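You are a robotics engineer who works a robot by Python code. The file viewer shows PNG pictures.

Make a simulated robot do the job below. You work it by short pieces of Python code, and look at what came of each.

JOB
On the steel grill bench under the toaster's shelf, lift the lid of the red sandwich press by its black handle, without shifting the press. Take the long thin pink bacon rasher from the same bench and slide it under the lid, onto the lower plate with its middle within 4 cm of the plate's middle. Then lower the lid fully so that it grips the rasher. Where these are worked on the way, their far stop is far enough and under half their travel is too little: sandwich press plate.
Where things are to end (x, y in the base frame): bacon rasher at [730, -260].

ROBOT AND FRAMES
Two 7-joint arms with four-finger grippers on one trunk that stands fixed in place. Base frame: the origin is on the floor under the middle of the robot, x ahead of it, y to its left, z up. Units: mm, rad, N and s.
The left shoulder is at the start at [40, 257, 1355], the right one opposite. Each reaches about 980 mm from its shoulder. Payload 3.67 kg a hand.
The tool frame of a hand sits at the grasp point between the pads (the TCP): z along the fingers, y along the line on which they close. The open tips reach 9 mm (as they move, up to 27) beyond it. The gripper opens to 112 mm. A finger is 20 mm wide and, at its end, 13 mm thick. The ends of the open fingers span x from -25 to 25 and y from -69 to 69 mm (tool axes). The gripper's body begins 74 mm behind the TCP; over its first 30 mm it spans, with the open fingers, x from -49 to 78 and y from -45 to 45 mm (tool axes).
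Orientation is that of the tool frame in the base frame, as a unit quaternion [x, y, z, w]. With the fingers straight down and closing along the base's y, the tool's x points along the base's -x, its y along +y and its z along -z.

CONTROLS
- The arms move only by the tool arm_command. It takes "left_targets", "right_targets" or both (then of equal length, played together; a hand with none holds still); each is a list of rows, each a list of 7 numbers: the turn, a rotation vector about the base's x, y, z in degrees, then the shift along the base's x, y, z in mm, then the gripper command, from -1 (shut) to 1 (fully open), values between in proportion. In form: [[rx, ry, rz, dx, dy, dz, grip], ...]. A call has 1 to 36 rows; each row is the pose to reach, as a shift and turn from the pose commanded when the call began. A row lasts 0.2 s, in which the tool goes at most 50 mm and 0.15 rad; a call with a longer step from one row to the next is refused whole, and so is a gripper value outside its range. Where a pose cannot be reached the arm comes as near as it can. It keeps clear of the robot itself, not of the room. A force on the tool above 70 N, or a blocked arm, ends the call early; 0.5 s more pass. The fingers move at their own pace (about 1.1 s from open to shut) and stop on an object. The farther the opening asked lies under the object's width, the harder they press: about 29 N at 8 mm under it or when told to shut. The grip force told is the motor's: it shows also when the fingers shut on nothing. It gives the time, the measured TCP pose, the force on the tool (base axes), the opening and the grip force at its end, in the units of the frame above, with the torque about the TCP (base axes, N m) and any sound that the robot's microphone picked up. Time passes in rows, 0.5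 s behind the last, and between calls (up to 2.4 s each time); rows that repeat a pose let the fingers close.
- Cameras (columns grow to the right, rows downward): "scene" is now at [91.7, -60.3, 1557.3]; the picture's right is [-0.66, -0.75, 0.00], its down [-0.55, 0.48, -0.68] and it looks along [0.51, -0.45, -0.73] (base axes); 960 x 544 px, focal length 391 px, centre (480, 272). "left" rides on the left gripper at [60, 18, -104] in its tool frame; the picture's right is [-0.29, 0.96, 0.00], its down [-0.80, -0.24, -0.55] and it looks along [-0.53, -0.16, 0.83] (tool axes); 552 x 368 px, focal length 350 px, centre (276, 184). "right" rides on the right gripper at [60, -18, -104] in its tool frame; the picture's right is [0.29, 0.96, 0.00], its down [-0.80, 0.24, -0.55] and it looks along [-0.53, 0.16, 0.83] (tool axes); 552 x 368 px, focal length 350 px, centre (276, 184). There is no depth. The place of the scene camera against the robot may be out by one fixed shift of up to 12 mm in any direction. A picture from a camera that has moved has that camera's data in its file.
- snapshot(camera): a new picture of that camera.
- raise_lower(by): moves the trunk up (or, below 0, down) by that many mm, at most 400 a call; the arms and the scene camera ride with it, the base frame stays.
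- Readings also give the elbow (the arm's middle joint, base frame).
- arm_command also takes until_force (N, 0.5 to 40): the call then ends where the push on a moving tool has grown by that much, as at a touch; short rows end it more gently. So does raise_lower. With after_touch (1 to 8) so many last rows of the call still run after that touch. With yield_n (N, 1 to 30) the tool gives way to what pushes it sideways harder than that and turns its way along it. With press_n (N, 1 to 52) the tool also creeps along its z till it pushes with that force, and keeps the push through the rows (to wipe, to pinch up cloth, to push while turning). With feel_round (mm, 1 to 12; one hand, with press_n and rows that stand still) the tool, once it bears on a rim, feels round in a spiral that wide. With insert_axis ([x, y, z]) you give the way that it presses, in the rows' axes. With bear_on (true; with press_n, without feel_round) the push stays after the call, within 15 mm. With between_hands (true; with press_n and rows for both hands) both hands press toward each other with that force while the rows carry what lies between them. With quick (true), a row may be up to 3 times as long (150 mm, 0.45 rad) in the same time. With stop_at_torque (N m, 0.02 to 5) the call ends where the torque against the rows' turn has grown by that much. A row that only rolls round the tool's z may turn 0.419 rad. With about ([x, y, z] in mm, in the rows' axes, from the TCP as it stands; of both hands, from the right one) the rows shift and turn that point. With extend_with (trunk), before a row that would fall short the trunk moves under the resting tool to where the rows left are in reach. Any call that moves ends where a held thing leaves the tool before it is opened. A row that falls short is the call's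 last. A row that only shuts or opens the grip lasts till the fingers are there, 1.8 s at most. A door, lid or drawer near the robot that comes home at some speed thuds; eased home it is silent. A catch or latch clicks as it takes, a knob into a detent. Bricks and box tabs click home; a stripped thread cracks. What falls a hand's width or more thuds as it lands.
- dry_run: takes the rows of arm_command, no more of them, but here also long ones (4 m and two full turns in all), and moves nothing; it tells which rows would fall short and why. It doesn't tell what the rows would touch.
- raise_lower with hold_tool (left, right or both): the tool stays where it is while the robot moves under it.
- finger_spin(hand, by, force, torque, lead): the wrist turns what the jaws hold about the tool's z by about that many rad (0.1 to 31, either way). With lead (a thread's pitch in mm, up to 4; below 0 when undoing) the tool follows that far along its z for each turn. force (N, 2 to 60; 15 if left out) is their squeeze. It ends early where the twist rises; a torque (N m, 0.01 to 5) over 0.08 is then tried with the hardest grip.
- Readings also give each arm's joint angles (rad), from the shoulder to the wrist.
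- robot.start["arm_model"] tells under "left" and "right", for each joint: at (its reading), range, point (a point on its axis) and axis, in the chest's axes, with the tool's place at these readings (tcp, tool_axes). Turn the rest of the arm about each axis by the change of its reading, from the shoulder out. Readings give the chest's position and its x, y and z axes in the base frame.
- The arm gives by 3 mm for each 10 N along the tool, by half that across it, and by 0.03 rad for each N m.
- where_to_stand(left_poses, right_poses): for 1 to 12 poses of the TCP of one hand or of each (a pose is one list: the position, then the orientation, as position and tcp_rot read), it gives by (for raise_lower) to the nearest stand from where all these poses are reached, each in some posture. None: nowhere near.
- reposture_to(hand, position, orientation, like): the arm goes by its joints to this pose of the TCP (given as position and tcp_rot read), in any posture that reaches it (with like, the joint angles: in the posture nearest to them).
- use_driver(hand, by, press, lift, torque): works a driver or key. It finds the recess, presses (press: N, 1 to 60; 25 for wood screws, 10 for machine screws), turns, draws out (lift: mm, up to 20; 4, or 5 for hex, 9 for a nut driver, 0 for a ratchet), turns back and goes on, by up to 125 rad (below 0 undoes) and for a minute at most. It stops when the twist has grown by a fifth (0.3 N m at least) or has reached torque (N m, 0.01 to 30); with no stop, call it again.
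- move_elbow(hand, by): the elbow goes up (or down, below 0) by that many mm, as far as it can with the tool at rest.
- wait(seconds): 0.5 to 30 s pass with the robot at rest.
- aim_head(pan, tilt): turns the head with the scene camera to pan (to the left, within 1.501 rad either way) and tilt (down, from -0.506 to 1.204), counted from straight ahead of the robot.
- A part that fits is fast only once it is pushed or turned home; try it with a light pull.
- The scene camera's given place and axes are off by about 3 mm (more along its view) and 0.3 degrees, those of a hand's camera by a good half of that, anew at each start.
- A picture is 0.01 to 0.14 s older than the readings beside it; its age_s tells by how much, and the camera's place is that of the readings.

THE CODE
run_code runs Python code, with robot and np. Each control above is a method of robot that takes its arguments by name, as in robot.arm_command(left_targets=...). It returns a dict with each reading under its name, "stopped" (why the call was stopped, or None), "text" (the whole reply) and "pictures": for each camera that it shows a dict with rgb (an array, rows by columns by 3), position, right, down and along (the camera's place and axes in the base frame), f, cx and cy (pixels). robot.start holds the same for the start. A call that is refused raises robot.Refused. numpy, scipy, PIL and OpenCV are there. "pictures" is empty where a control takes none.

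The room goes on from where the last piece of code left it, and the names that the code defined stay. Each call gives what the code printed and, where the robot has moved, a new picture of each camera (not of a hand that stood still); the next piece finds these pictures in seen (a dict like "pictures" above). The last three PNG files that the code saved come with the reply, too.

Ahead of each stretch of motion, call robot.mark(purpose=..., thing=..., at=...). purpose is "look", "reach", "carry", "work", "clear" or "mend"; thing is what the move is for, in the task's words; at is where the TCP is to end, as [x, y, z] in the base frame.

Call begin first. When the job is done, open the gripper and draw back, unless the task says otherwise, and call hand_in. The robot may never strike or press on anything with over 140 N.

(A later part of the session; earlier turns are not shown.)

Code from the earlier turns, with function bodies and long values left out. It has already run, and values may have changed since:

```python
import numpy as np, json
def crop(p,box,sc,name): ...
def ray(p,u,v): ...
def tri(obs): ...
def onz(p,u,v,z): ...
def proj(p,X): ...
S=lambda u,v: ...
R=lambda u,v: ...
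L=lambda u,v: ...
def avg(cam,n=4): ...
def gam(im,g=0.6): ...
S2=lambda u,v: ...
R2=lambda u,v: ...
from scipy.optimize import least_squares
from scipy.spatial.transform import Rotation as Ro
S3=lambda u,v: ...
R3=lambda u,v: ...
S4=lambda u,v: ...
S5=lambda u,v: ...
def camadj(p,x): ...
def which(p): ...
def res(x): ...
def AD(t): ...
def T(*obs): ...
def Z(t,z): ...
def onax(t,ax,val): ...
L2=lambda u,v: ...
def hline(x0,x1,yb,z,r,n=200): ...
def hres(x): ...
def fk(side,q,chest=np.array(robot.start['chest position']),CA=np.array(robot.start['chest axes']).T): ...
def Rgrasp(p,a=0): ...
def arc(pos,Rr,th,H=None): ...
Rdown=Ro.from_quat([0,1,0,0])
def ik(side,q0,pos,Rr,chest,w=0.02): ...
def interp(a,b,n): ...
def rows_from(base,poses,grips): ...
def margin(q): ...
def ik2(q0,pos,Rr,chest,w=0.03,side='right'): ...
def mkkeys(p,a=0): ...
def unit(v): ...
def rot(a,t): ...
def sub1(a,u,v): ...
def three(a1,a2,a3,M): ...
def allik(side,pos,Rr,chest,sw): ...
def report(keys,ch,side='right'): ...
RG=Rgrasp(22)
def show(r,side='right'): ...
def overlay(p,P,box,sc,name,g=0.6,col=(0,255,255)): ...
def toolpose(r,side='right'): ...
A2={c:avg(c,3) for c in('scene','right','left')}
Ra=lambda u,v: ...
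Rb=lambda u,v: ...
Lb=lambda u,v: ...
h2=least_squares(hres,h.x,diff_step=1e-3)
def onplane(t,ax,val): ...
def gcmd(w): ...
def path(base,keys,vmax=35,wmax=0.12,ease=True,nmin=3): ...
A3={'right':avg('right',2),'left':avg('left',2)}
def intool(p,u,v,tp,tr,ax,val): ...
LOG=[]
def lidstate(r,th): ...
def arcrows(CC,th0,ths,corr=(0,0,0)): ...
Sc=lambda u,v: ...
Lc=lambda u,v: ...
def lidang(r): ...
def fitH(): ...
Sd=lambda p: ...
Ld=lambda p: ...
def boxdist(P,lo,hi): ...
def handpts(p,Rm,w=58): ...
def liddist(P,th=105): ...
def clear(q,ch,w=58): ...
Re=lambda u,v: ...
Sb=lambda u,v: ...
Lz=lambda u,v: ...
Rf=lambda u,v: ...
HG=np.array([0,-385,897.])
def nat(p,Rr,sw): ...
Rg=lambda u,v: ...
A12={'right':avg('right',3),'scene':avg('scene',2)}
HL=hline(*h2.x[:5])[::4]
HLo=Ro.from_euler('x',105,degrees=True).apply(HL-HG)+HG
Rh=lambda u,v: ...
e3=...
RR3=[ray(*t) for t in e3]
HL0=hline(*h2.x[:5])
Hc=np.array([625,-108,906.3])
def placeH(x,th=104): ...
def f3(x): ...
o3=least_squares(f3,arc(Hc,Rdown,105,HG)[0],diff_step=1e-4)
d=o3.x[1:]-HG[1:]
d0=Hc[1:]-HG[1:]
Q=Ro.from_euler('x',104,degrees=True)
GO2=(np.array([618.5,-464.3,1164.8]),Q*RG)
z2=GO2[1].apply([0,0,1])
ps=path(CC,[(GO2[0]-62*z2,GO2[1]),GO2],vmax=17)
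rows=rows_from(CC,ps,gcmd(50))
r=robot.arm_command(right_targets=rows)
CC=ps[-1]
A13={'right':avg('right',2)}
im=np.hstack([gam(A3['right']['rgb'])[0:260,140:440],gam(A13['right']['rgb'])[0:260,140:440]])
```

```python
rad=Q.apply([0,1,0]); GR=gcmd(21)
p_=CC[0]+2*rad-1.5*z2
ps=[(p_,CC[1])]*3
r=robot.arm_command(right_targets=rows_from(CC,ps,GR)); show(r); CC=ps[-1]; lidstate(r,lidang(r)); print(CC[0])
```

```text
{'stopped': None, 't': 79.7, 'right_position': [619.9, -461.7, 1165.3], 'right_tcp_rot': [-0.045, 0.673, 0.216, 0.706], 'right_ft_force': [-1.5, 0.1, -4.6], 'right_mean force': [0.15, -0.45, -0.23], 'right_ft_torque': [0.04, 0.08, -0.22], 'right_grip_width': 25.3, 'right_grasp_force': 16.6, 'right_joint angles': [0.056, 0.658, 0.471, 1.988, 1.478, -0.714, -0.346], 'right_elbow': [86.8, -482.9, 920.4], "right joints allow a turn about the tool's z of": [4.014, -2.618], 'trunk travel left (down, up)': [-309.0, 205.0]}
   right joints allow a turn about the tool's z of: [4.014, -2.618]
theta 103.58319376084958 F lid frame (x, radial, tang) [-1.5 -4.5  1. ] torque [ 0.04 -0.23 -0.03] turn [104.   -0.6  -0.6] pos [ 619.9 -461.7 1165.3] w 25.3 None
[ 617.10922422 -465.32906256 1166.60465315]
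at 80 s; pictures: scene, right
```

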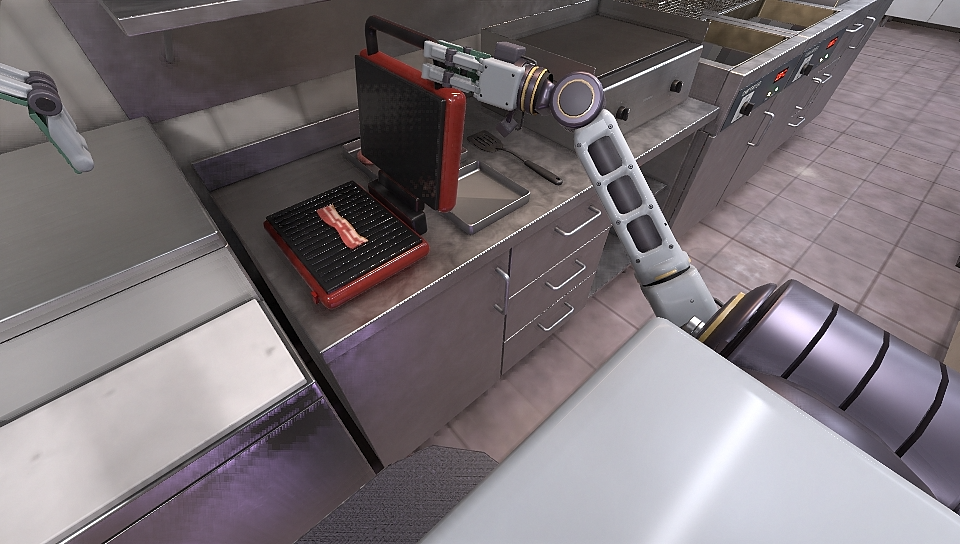

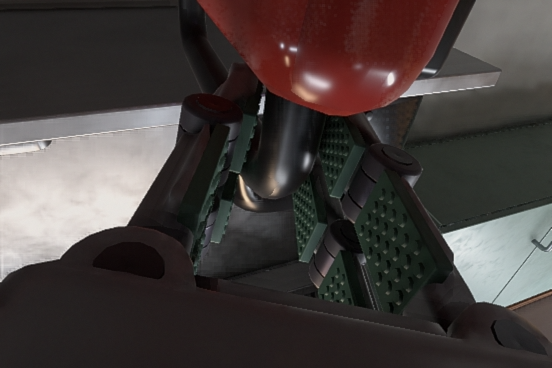

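```python
D=[(0.6,-108.9,912.9,0),(18.6,-128,994.3,.2),(45.5,-200.2,1098.5,.5),(54.8,-236.5,1125.9,.5),(72.8,-312.1,1162.4,.7),(80,-346.6,1170.7,1.1),(91.6,-402.6,1173.7,1.8),(105.2,-467.3,1163.5,2.8),(104,-461.7,1165.3,2.5)]
def f(x):
    r_=[]
    for a,y,z,s_ in D:
        d=np.array([y,z])-x[:2]; r_+=[np.linalg.norm(d)+s_-x[2],(np.degrees(np.arctan2(d[1],d[0]))-a-x[3])*1.0]
    return r_
o=least_squares(f,[-380,895,272,3]); print(o.x.round(1),np.round(o.fun,1))
HG=np.array([0,o.x[0],o.x[1]])
robot.mark(purpose='work',thing='lid of the sandwich press',at=[619,-110,914])
CC=(toolpose(r)[0]+1.8*rad,CC[1])
ps=arcrows(CC,104,[102.5,99,94,88,82,76,70,65,62],corr=(-0.5,-2.2,0))
r=robot.arm_command(right_targets=rows_from(CC,ps,GR)); CC=ps[-1]; print(CC[0]); lidstate(r,lidang(r)); print(r['right_joint angles'],r['right_elbow'])
```

```text
[-392.7  892.2  283.4    1.2] [ 1.1  2.4  0.5  1.3 -0.8  0.3 -1.8  0.2 -0.7 -0.6  0.  -0.6  0.1 -0.8
  0.8 -1.   0.8 -1. ]
[ 619.4        -261.38927865 1140.99059171]
theta 61.43345296490115 F lid frame (x, radial, tang) [-4.2 -8.9 -2.1] torque [ 0.14 -0.39 -0.19] turn [61.9 -0.7 -0.5] pos [ 618.2 -263.3 1143.2] w 25.3 None
[0.229, 0.798, -0.026, 2.283, 0.663, -0.867, -0.133] [128.1, -504.2, 956.7]
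at 82 s; pictures: scene, right
```

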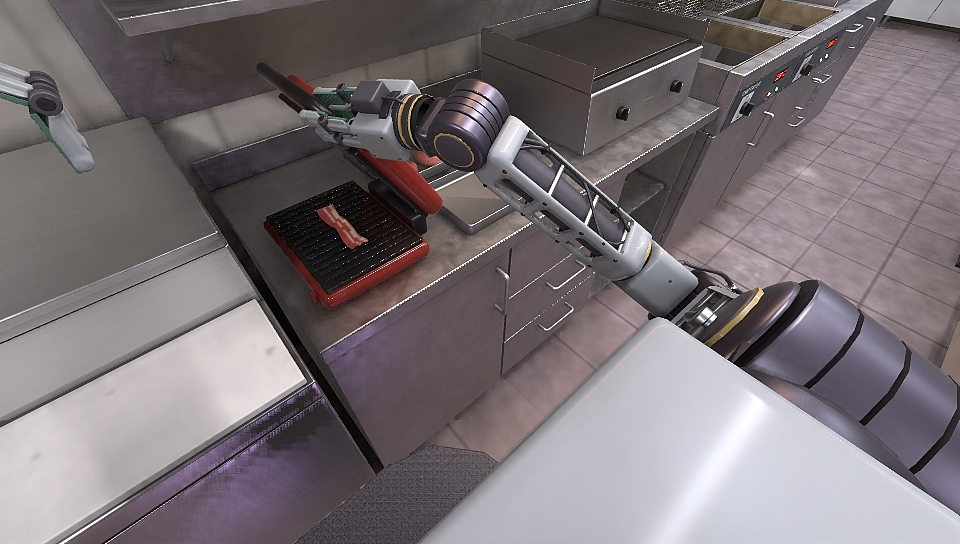

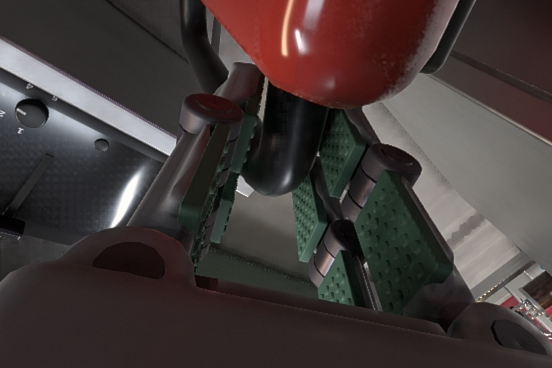

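```python
HG=np.array([0,-378,895.])
ps=arcrows(CC,62,[60.5,57,52,46,40,35,31,28],corr=(-1.8,-4.5,0))
r=robot.arm_command(right_targets=rows_from(CC,ps,GR)); CC=ps[-1]; print(CC[0]); lidstate(r,lidang(r)); print(r['right_joint angles'],r['right_elbow'])
```

```text
[ 617.6        -147.7424016  1031.61493314]
theta 27.44860528284384 F lid frame (x, radial, tang) [ 0.5  1.6 -4.8] torque [ 0.14 -0.3  -0.04] turn [27.9 -0.8  0. ] pos [ 617.3 -147.9 1035.2] w 25.3 None
[0.389, 0.684, -0.553, 2.264, 0.08, -1.094, -0.297] [172.3, -463.4, 937.4]
at 84 s; pictures: scene, right
```

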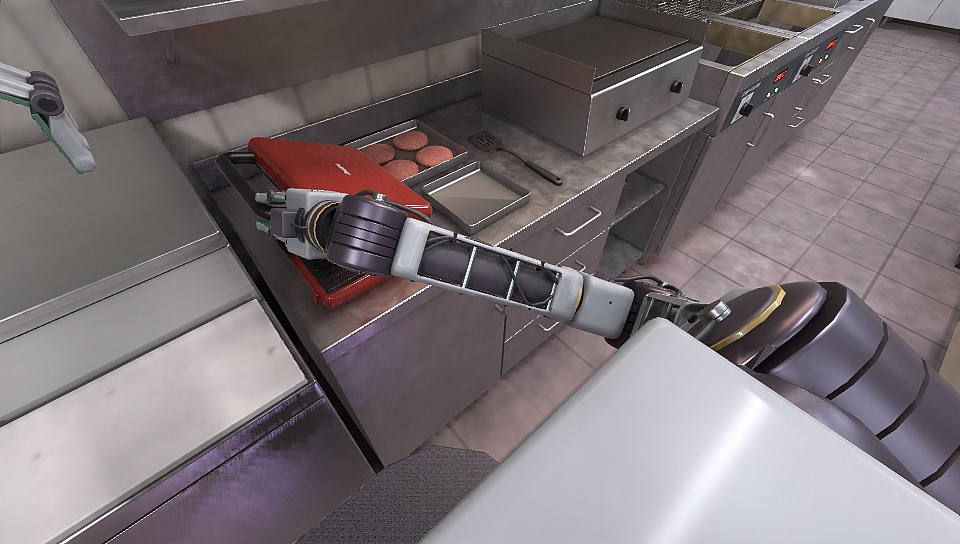

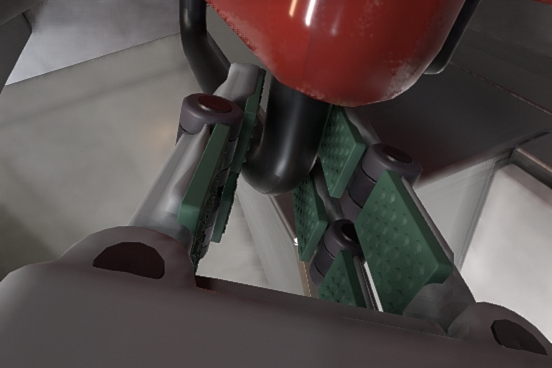

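```python
ps=arcrows(CC,28,[26.5,23,18,13,9.5,7.5,6.5],corr=(0,0.3,0))
r=robot.arm_command(right_targets=rows_from(CC,ps,GR)); CC=ps[-1]; print(CC[0]); lidstate(r,lidang(r))
F=LOG[-1][3]
ps=arcrows(CC,6.5,[5.5,4.5,3.5,2.7,2,1.3,0.6,0,-0.6,-1.2,-1.8,-2.4],corr=(float(np.clip(F[0]*.3,-1.5,1.5)),float(np.clip(F[1]*.4,-2,2)),0))
r=robot.arm_command(right_targets=rows_from(CC,ps,GR),until_force=9); lidstate(r,lidang(r)); show(r)
A14={'right':avg('right',2),'scene':avg('scene',2)}
im=np.hstack([gam(A3['right']['rgb'])[0:200,300:552],gam(A14['right']['rgb'])[0:200,300:552]]); crop(im,(0,0,504,200),3,'a.png')
```

```text
[ 617.6        -113.39667315  937.75320253]
theta 6.315571387769471 F lid frame (x, radial, tang) [-1.9  0.3 -5.4] torque [ 0.16 -0.32  0.04] turn [ 6.8 -0.8  0.5] pos [ 617.5 -112.7  938.7] w 26.0 None
theta 0.15614684530835216 F lid frame (x, radial, tang) [-1.   3.2 -2.4] torque [ 0.29 -0.35  0.1 ] turn [ 0.6 -1.1  0.1] pos [ 616.6 -109.7  912.3] w 26.0 stopped in row 9 (right hand): the force on the tool changed by as much as was asked; the commanded pose now lies on the row's line, as far along as the tool got
{'stopped': "stopped in row 9 (right hand): the force on the tool changed by as much as was asked; the commanded pose now lies on the row's line, as far along as the tool got", 't': 88.0, 'right_position': [616.6, -109.7, 912.3], 'right_tcp_rot': [-0.581, 0.585, -0.396, 0.404], 'right_ft_force': [-1.0, 3.2, -2.4], 'right_ft_torque': [0.29, -0.35, 0.1], 'right_grip_width': 26.0, 'right_grasp_force': 17.1, 'right_joint angles': [0.41, 0.599, -0.866, 2.08, -0.318, -1.169, -0.456], 'right_elbow': [180.8, -433.3, 917.2], "right joints allow a turn about the tool's z of": [2.094, -3.84], 'trunk travel left (down, up)': [-310.0, 204.0]}
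   right joints allow a turn about the tool's z of: [2.094, -3.84]
   stopped in row 9 (right hand): the force on the tool changed by as much as was asked; the commanded pose now lies on the row's line, as far along as the tool got
at 88 s; pictures: scene, right, a.png
```

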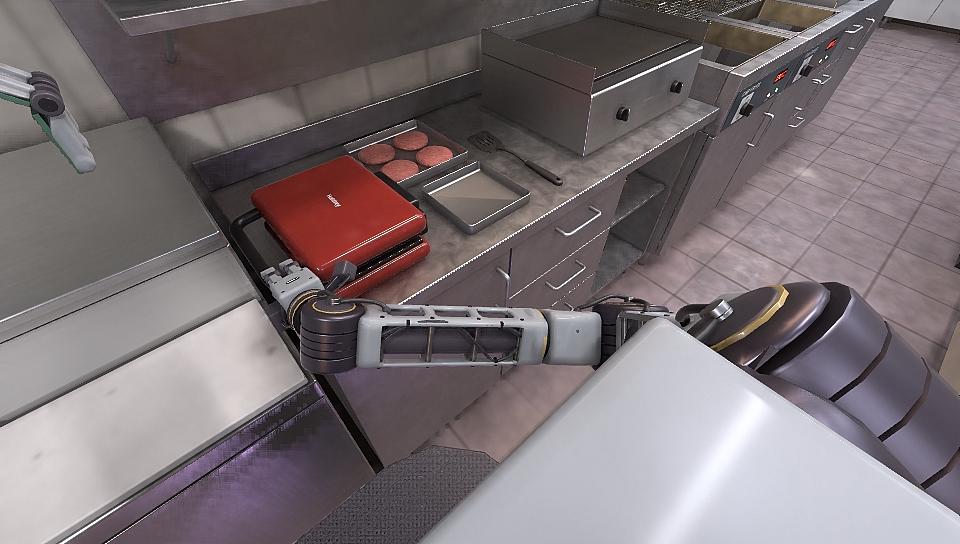

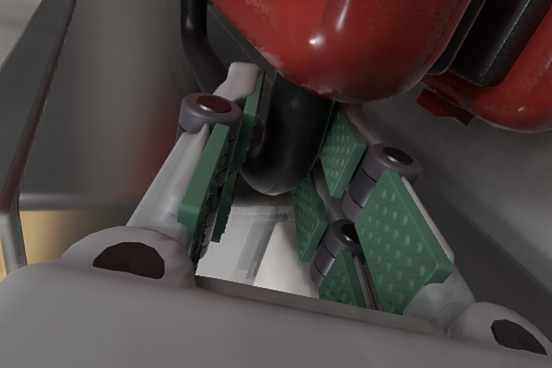

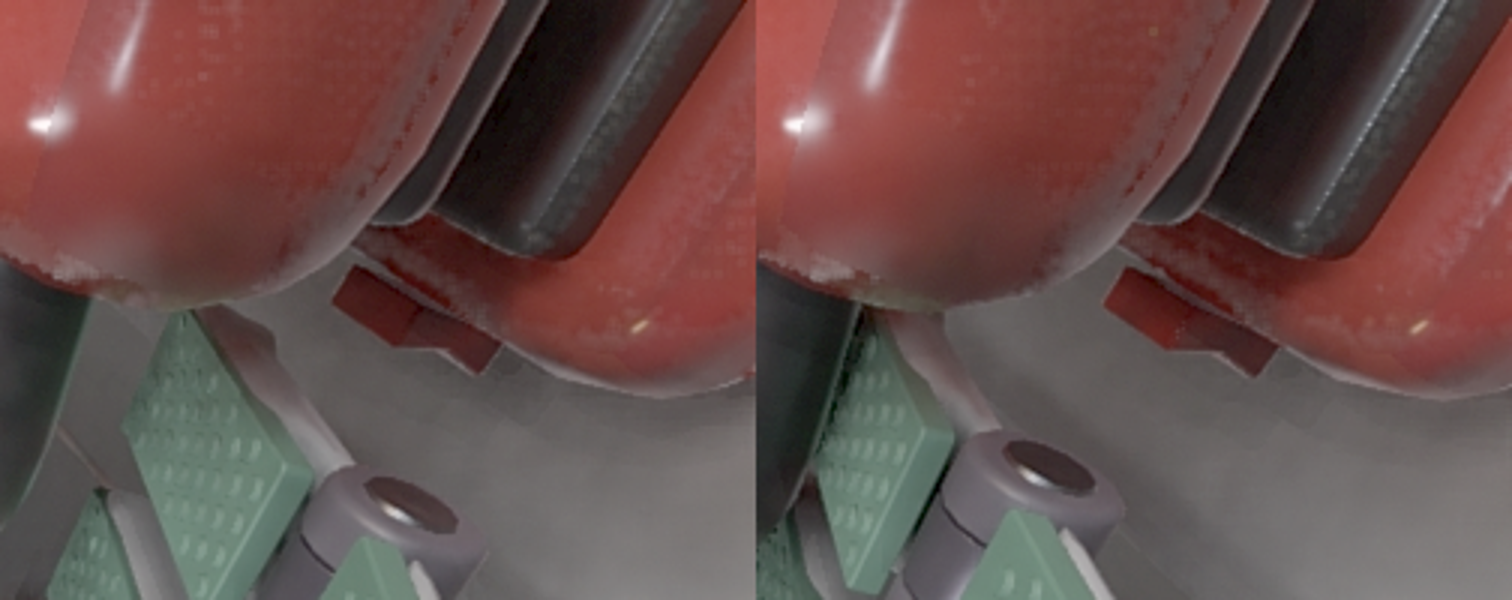

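```python
CC=toolpose(r); zt=CC[1].apply([0,0,1]); c0=CC[0]+[0,0.5,0]
ps=[(c0,CC[1])]*2; gs=[gcmd(50)]*2
q_=path((c0,CC[1]),[(c0-75*zt,CC[1]),(np.array([500,-140,1000.]),CC[1]),(np.array([490,-200,1060.]),CC[1])],vmax=26)
ps+=q_; gs+=[gcmd(50) if p_[0]>535 else 1.0 for p_,_ in q_]
robot.mark(purpose='clear',thing='black handle of the sandwich press',at=[490,-200,1060])
rows=rows_from(CC,ps,gs); d=robot.dry_run(right_targets=rows)['text'][:300]; print(len(rows),d)
if not d.startswith('every'):
    q_=path((c0,CC[1]),[(c0-75*zt,CC[1]),(np.array([505,-125,985.]),CC[1])],vmax=24)
    ps=[(c0,CC[1])]*2+q_+[q_[-1]]; gs=[gcmd(50)]*2+[gcmd(50) if p_[0]>535 else 1.0 for p_,_ in q_]+[1.0]
    robot.mark(purpose='clear',thing='black handle of the sandwich press',at=[505,-125,985])
    rows=rows_from(CC,ps,gs); d=robot.dry_run(right_targets=rows)['text'][:300]; print(len(rows),d)
if d.startswith('every'):
    r=robot.arm_command(right_targets=rows); show(r)
```

```text
14 right hand would fall short: row 10, 11, 12, 13, 14 (row 10: joint 4 at its end (1 is at the shoulder); short by 11.0 mm and 0.0 rad; the last pose is in reach with the trunk moved by 150.0 mm; with extend_with the robot looks for a place from which the rows are in reach)
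11 every row is in reach
{'stopped': None, 't': 91.4, 'right_position': [503.9, -128.0, 986.7], 'right_tcp_rot': [0.59, -0.584, 0.394, -0.395], 'right_ft_force': [0.2, 0.1, 0.1], 'right_ft_torque': [-0.03, -0.03, -0.01], 'right_grip_width': 112.2, 'right_grasp_force': 0.1, 'right_joint angles': [0.309, 0.728, -0.82, 2.48, -0.278, -1.429, -0.524], 'right_elbow': [145.2, -472.3, 928.6], "right joints allow a turn about the tool's z of": [2.269, -3.84], 'trunk travel left (down, up)': [-310.0, 204.0]}
   right joints allow a turn about the tool's z of: [2.269, -3.84]
at 91 s; pictures: scene, right
```

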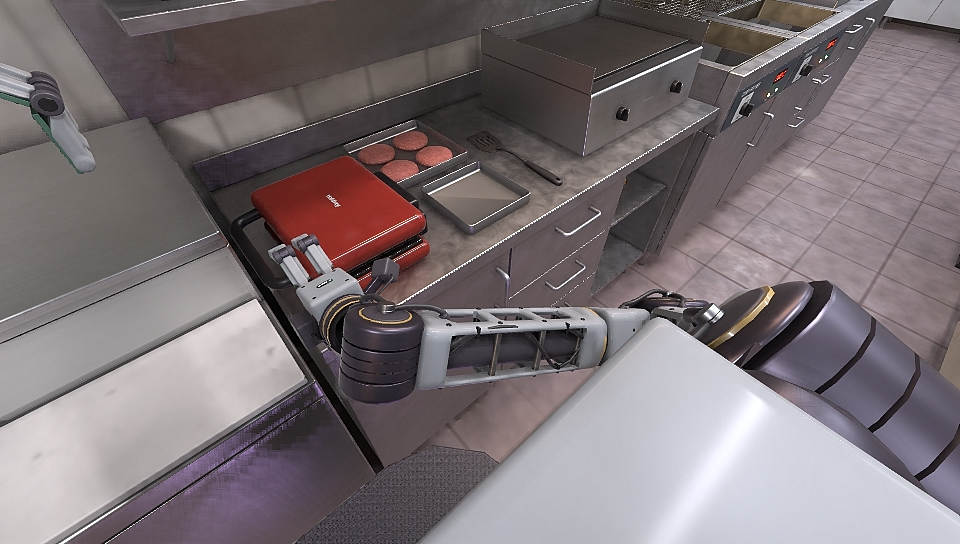

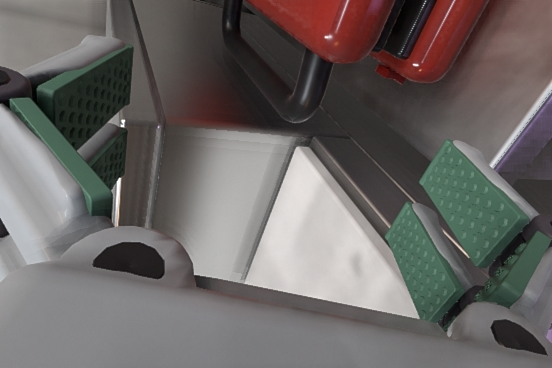

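```python
A15={c:avg(c,3) for c in('scene','right','left')}
im=np.vstack([gam(A2['scene']['rgb'])[110:290,220:580],gam(A15['scene']['rgb'])[110:290,220:580]]); crop(im,(0,0,360,360),4,'a.png')
im=np.vstack([gam(A2['right']['rgb'])[0:135,200:500],gam(A15['right']['rgb'])[0:135,200:500]]); crop(im,(0,0,300,270),4,'b.png')
im=np.hstack([gam(A2['left']['rgb'])[90:310,0:250],gam(A15['left']['rgb'])[90:310,0:250]]); crop(im,(0,0,500,220),3,'c.png')
tp,tr=toolpose(r); print('hand to lid',liddist(handpts(tp,tr.as_matrix(),112),0).min())
```

```text
hand to lid 81.59606314166996
at 91 s; pictures: a.png, b.png, c.png
```

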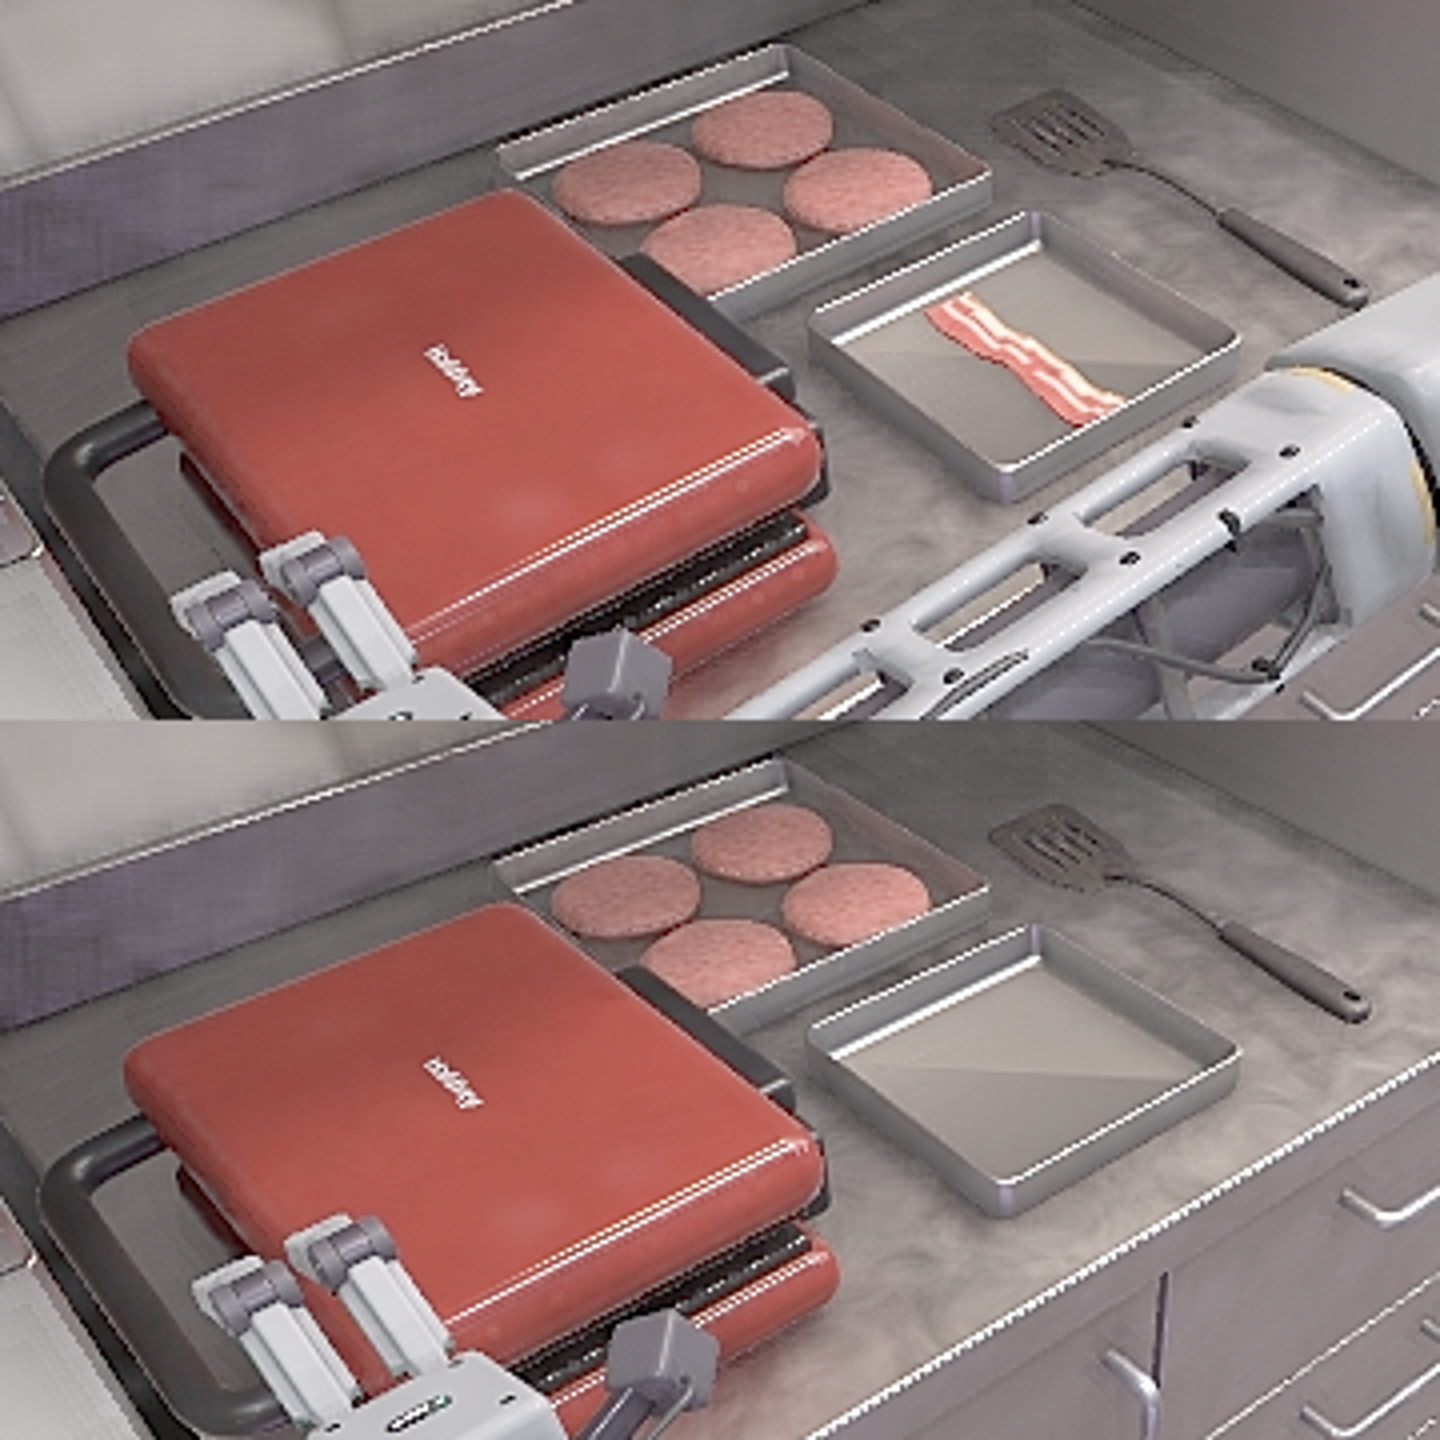

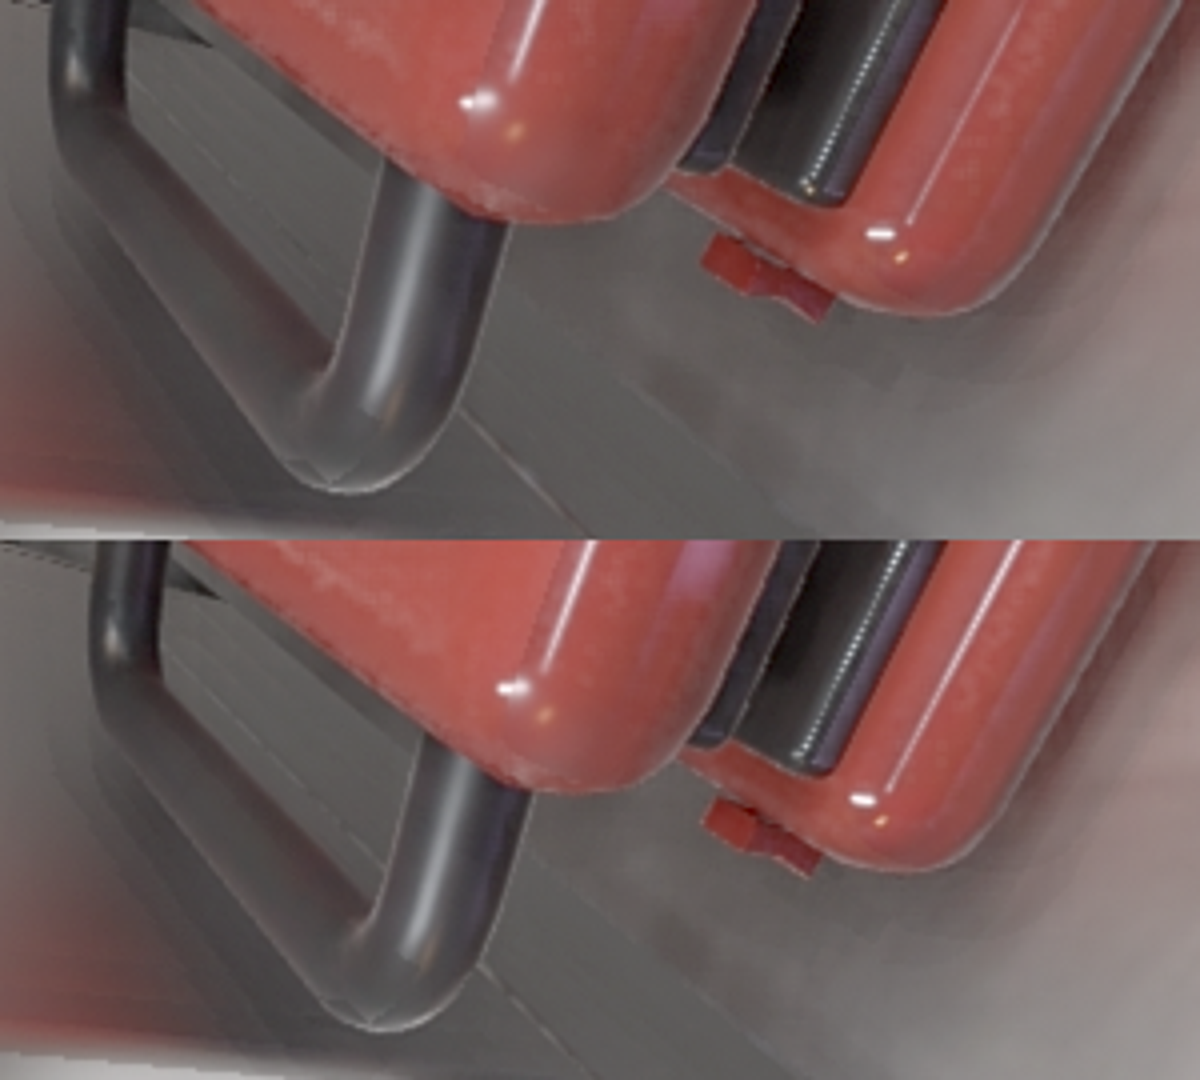

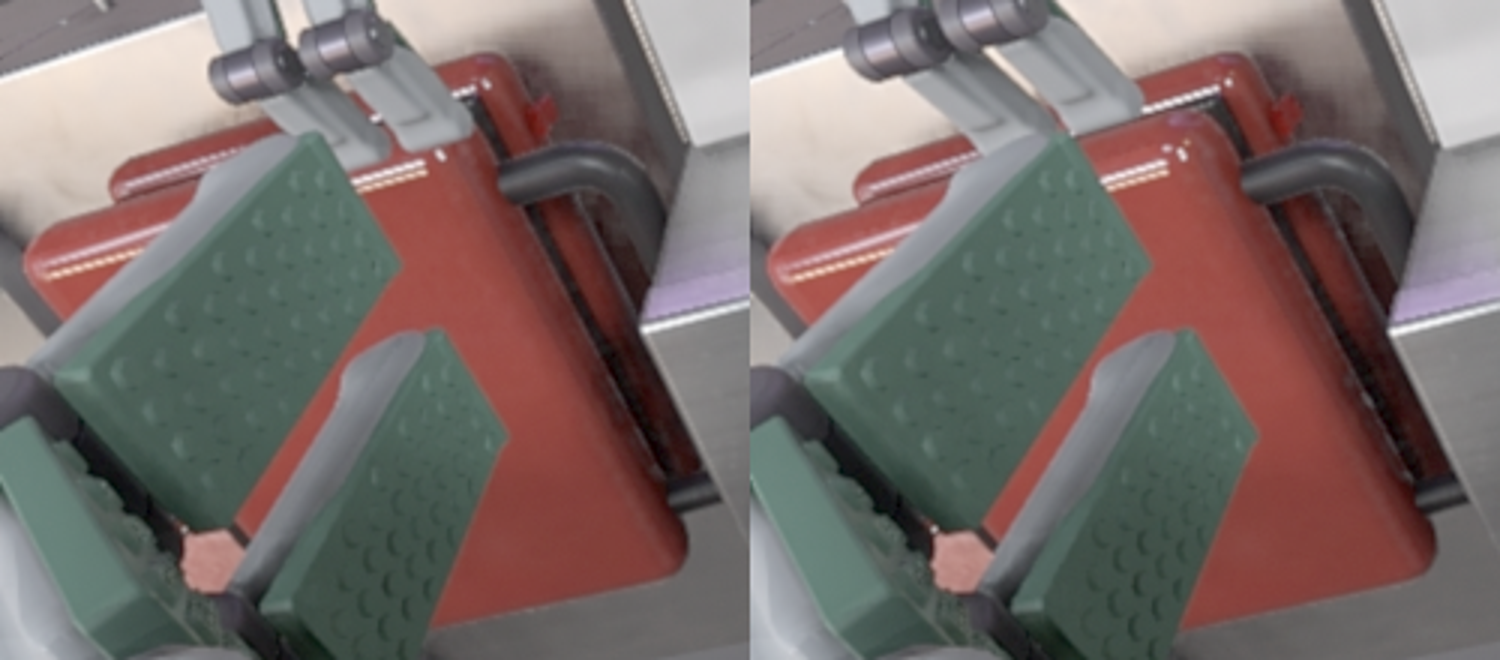

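Request:
hand_in()

```text
Handed in.
```

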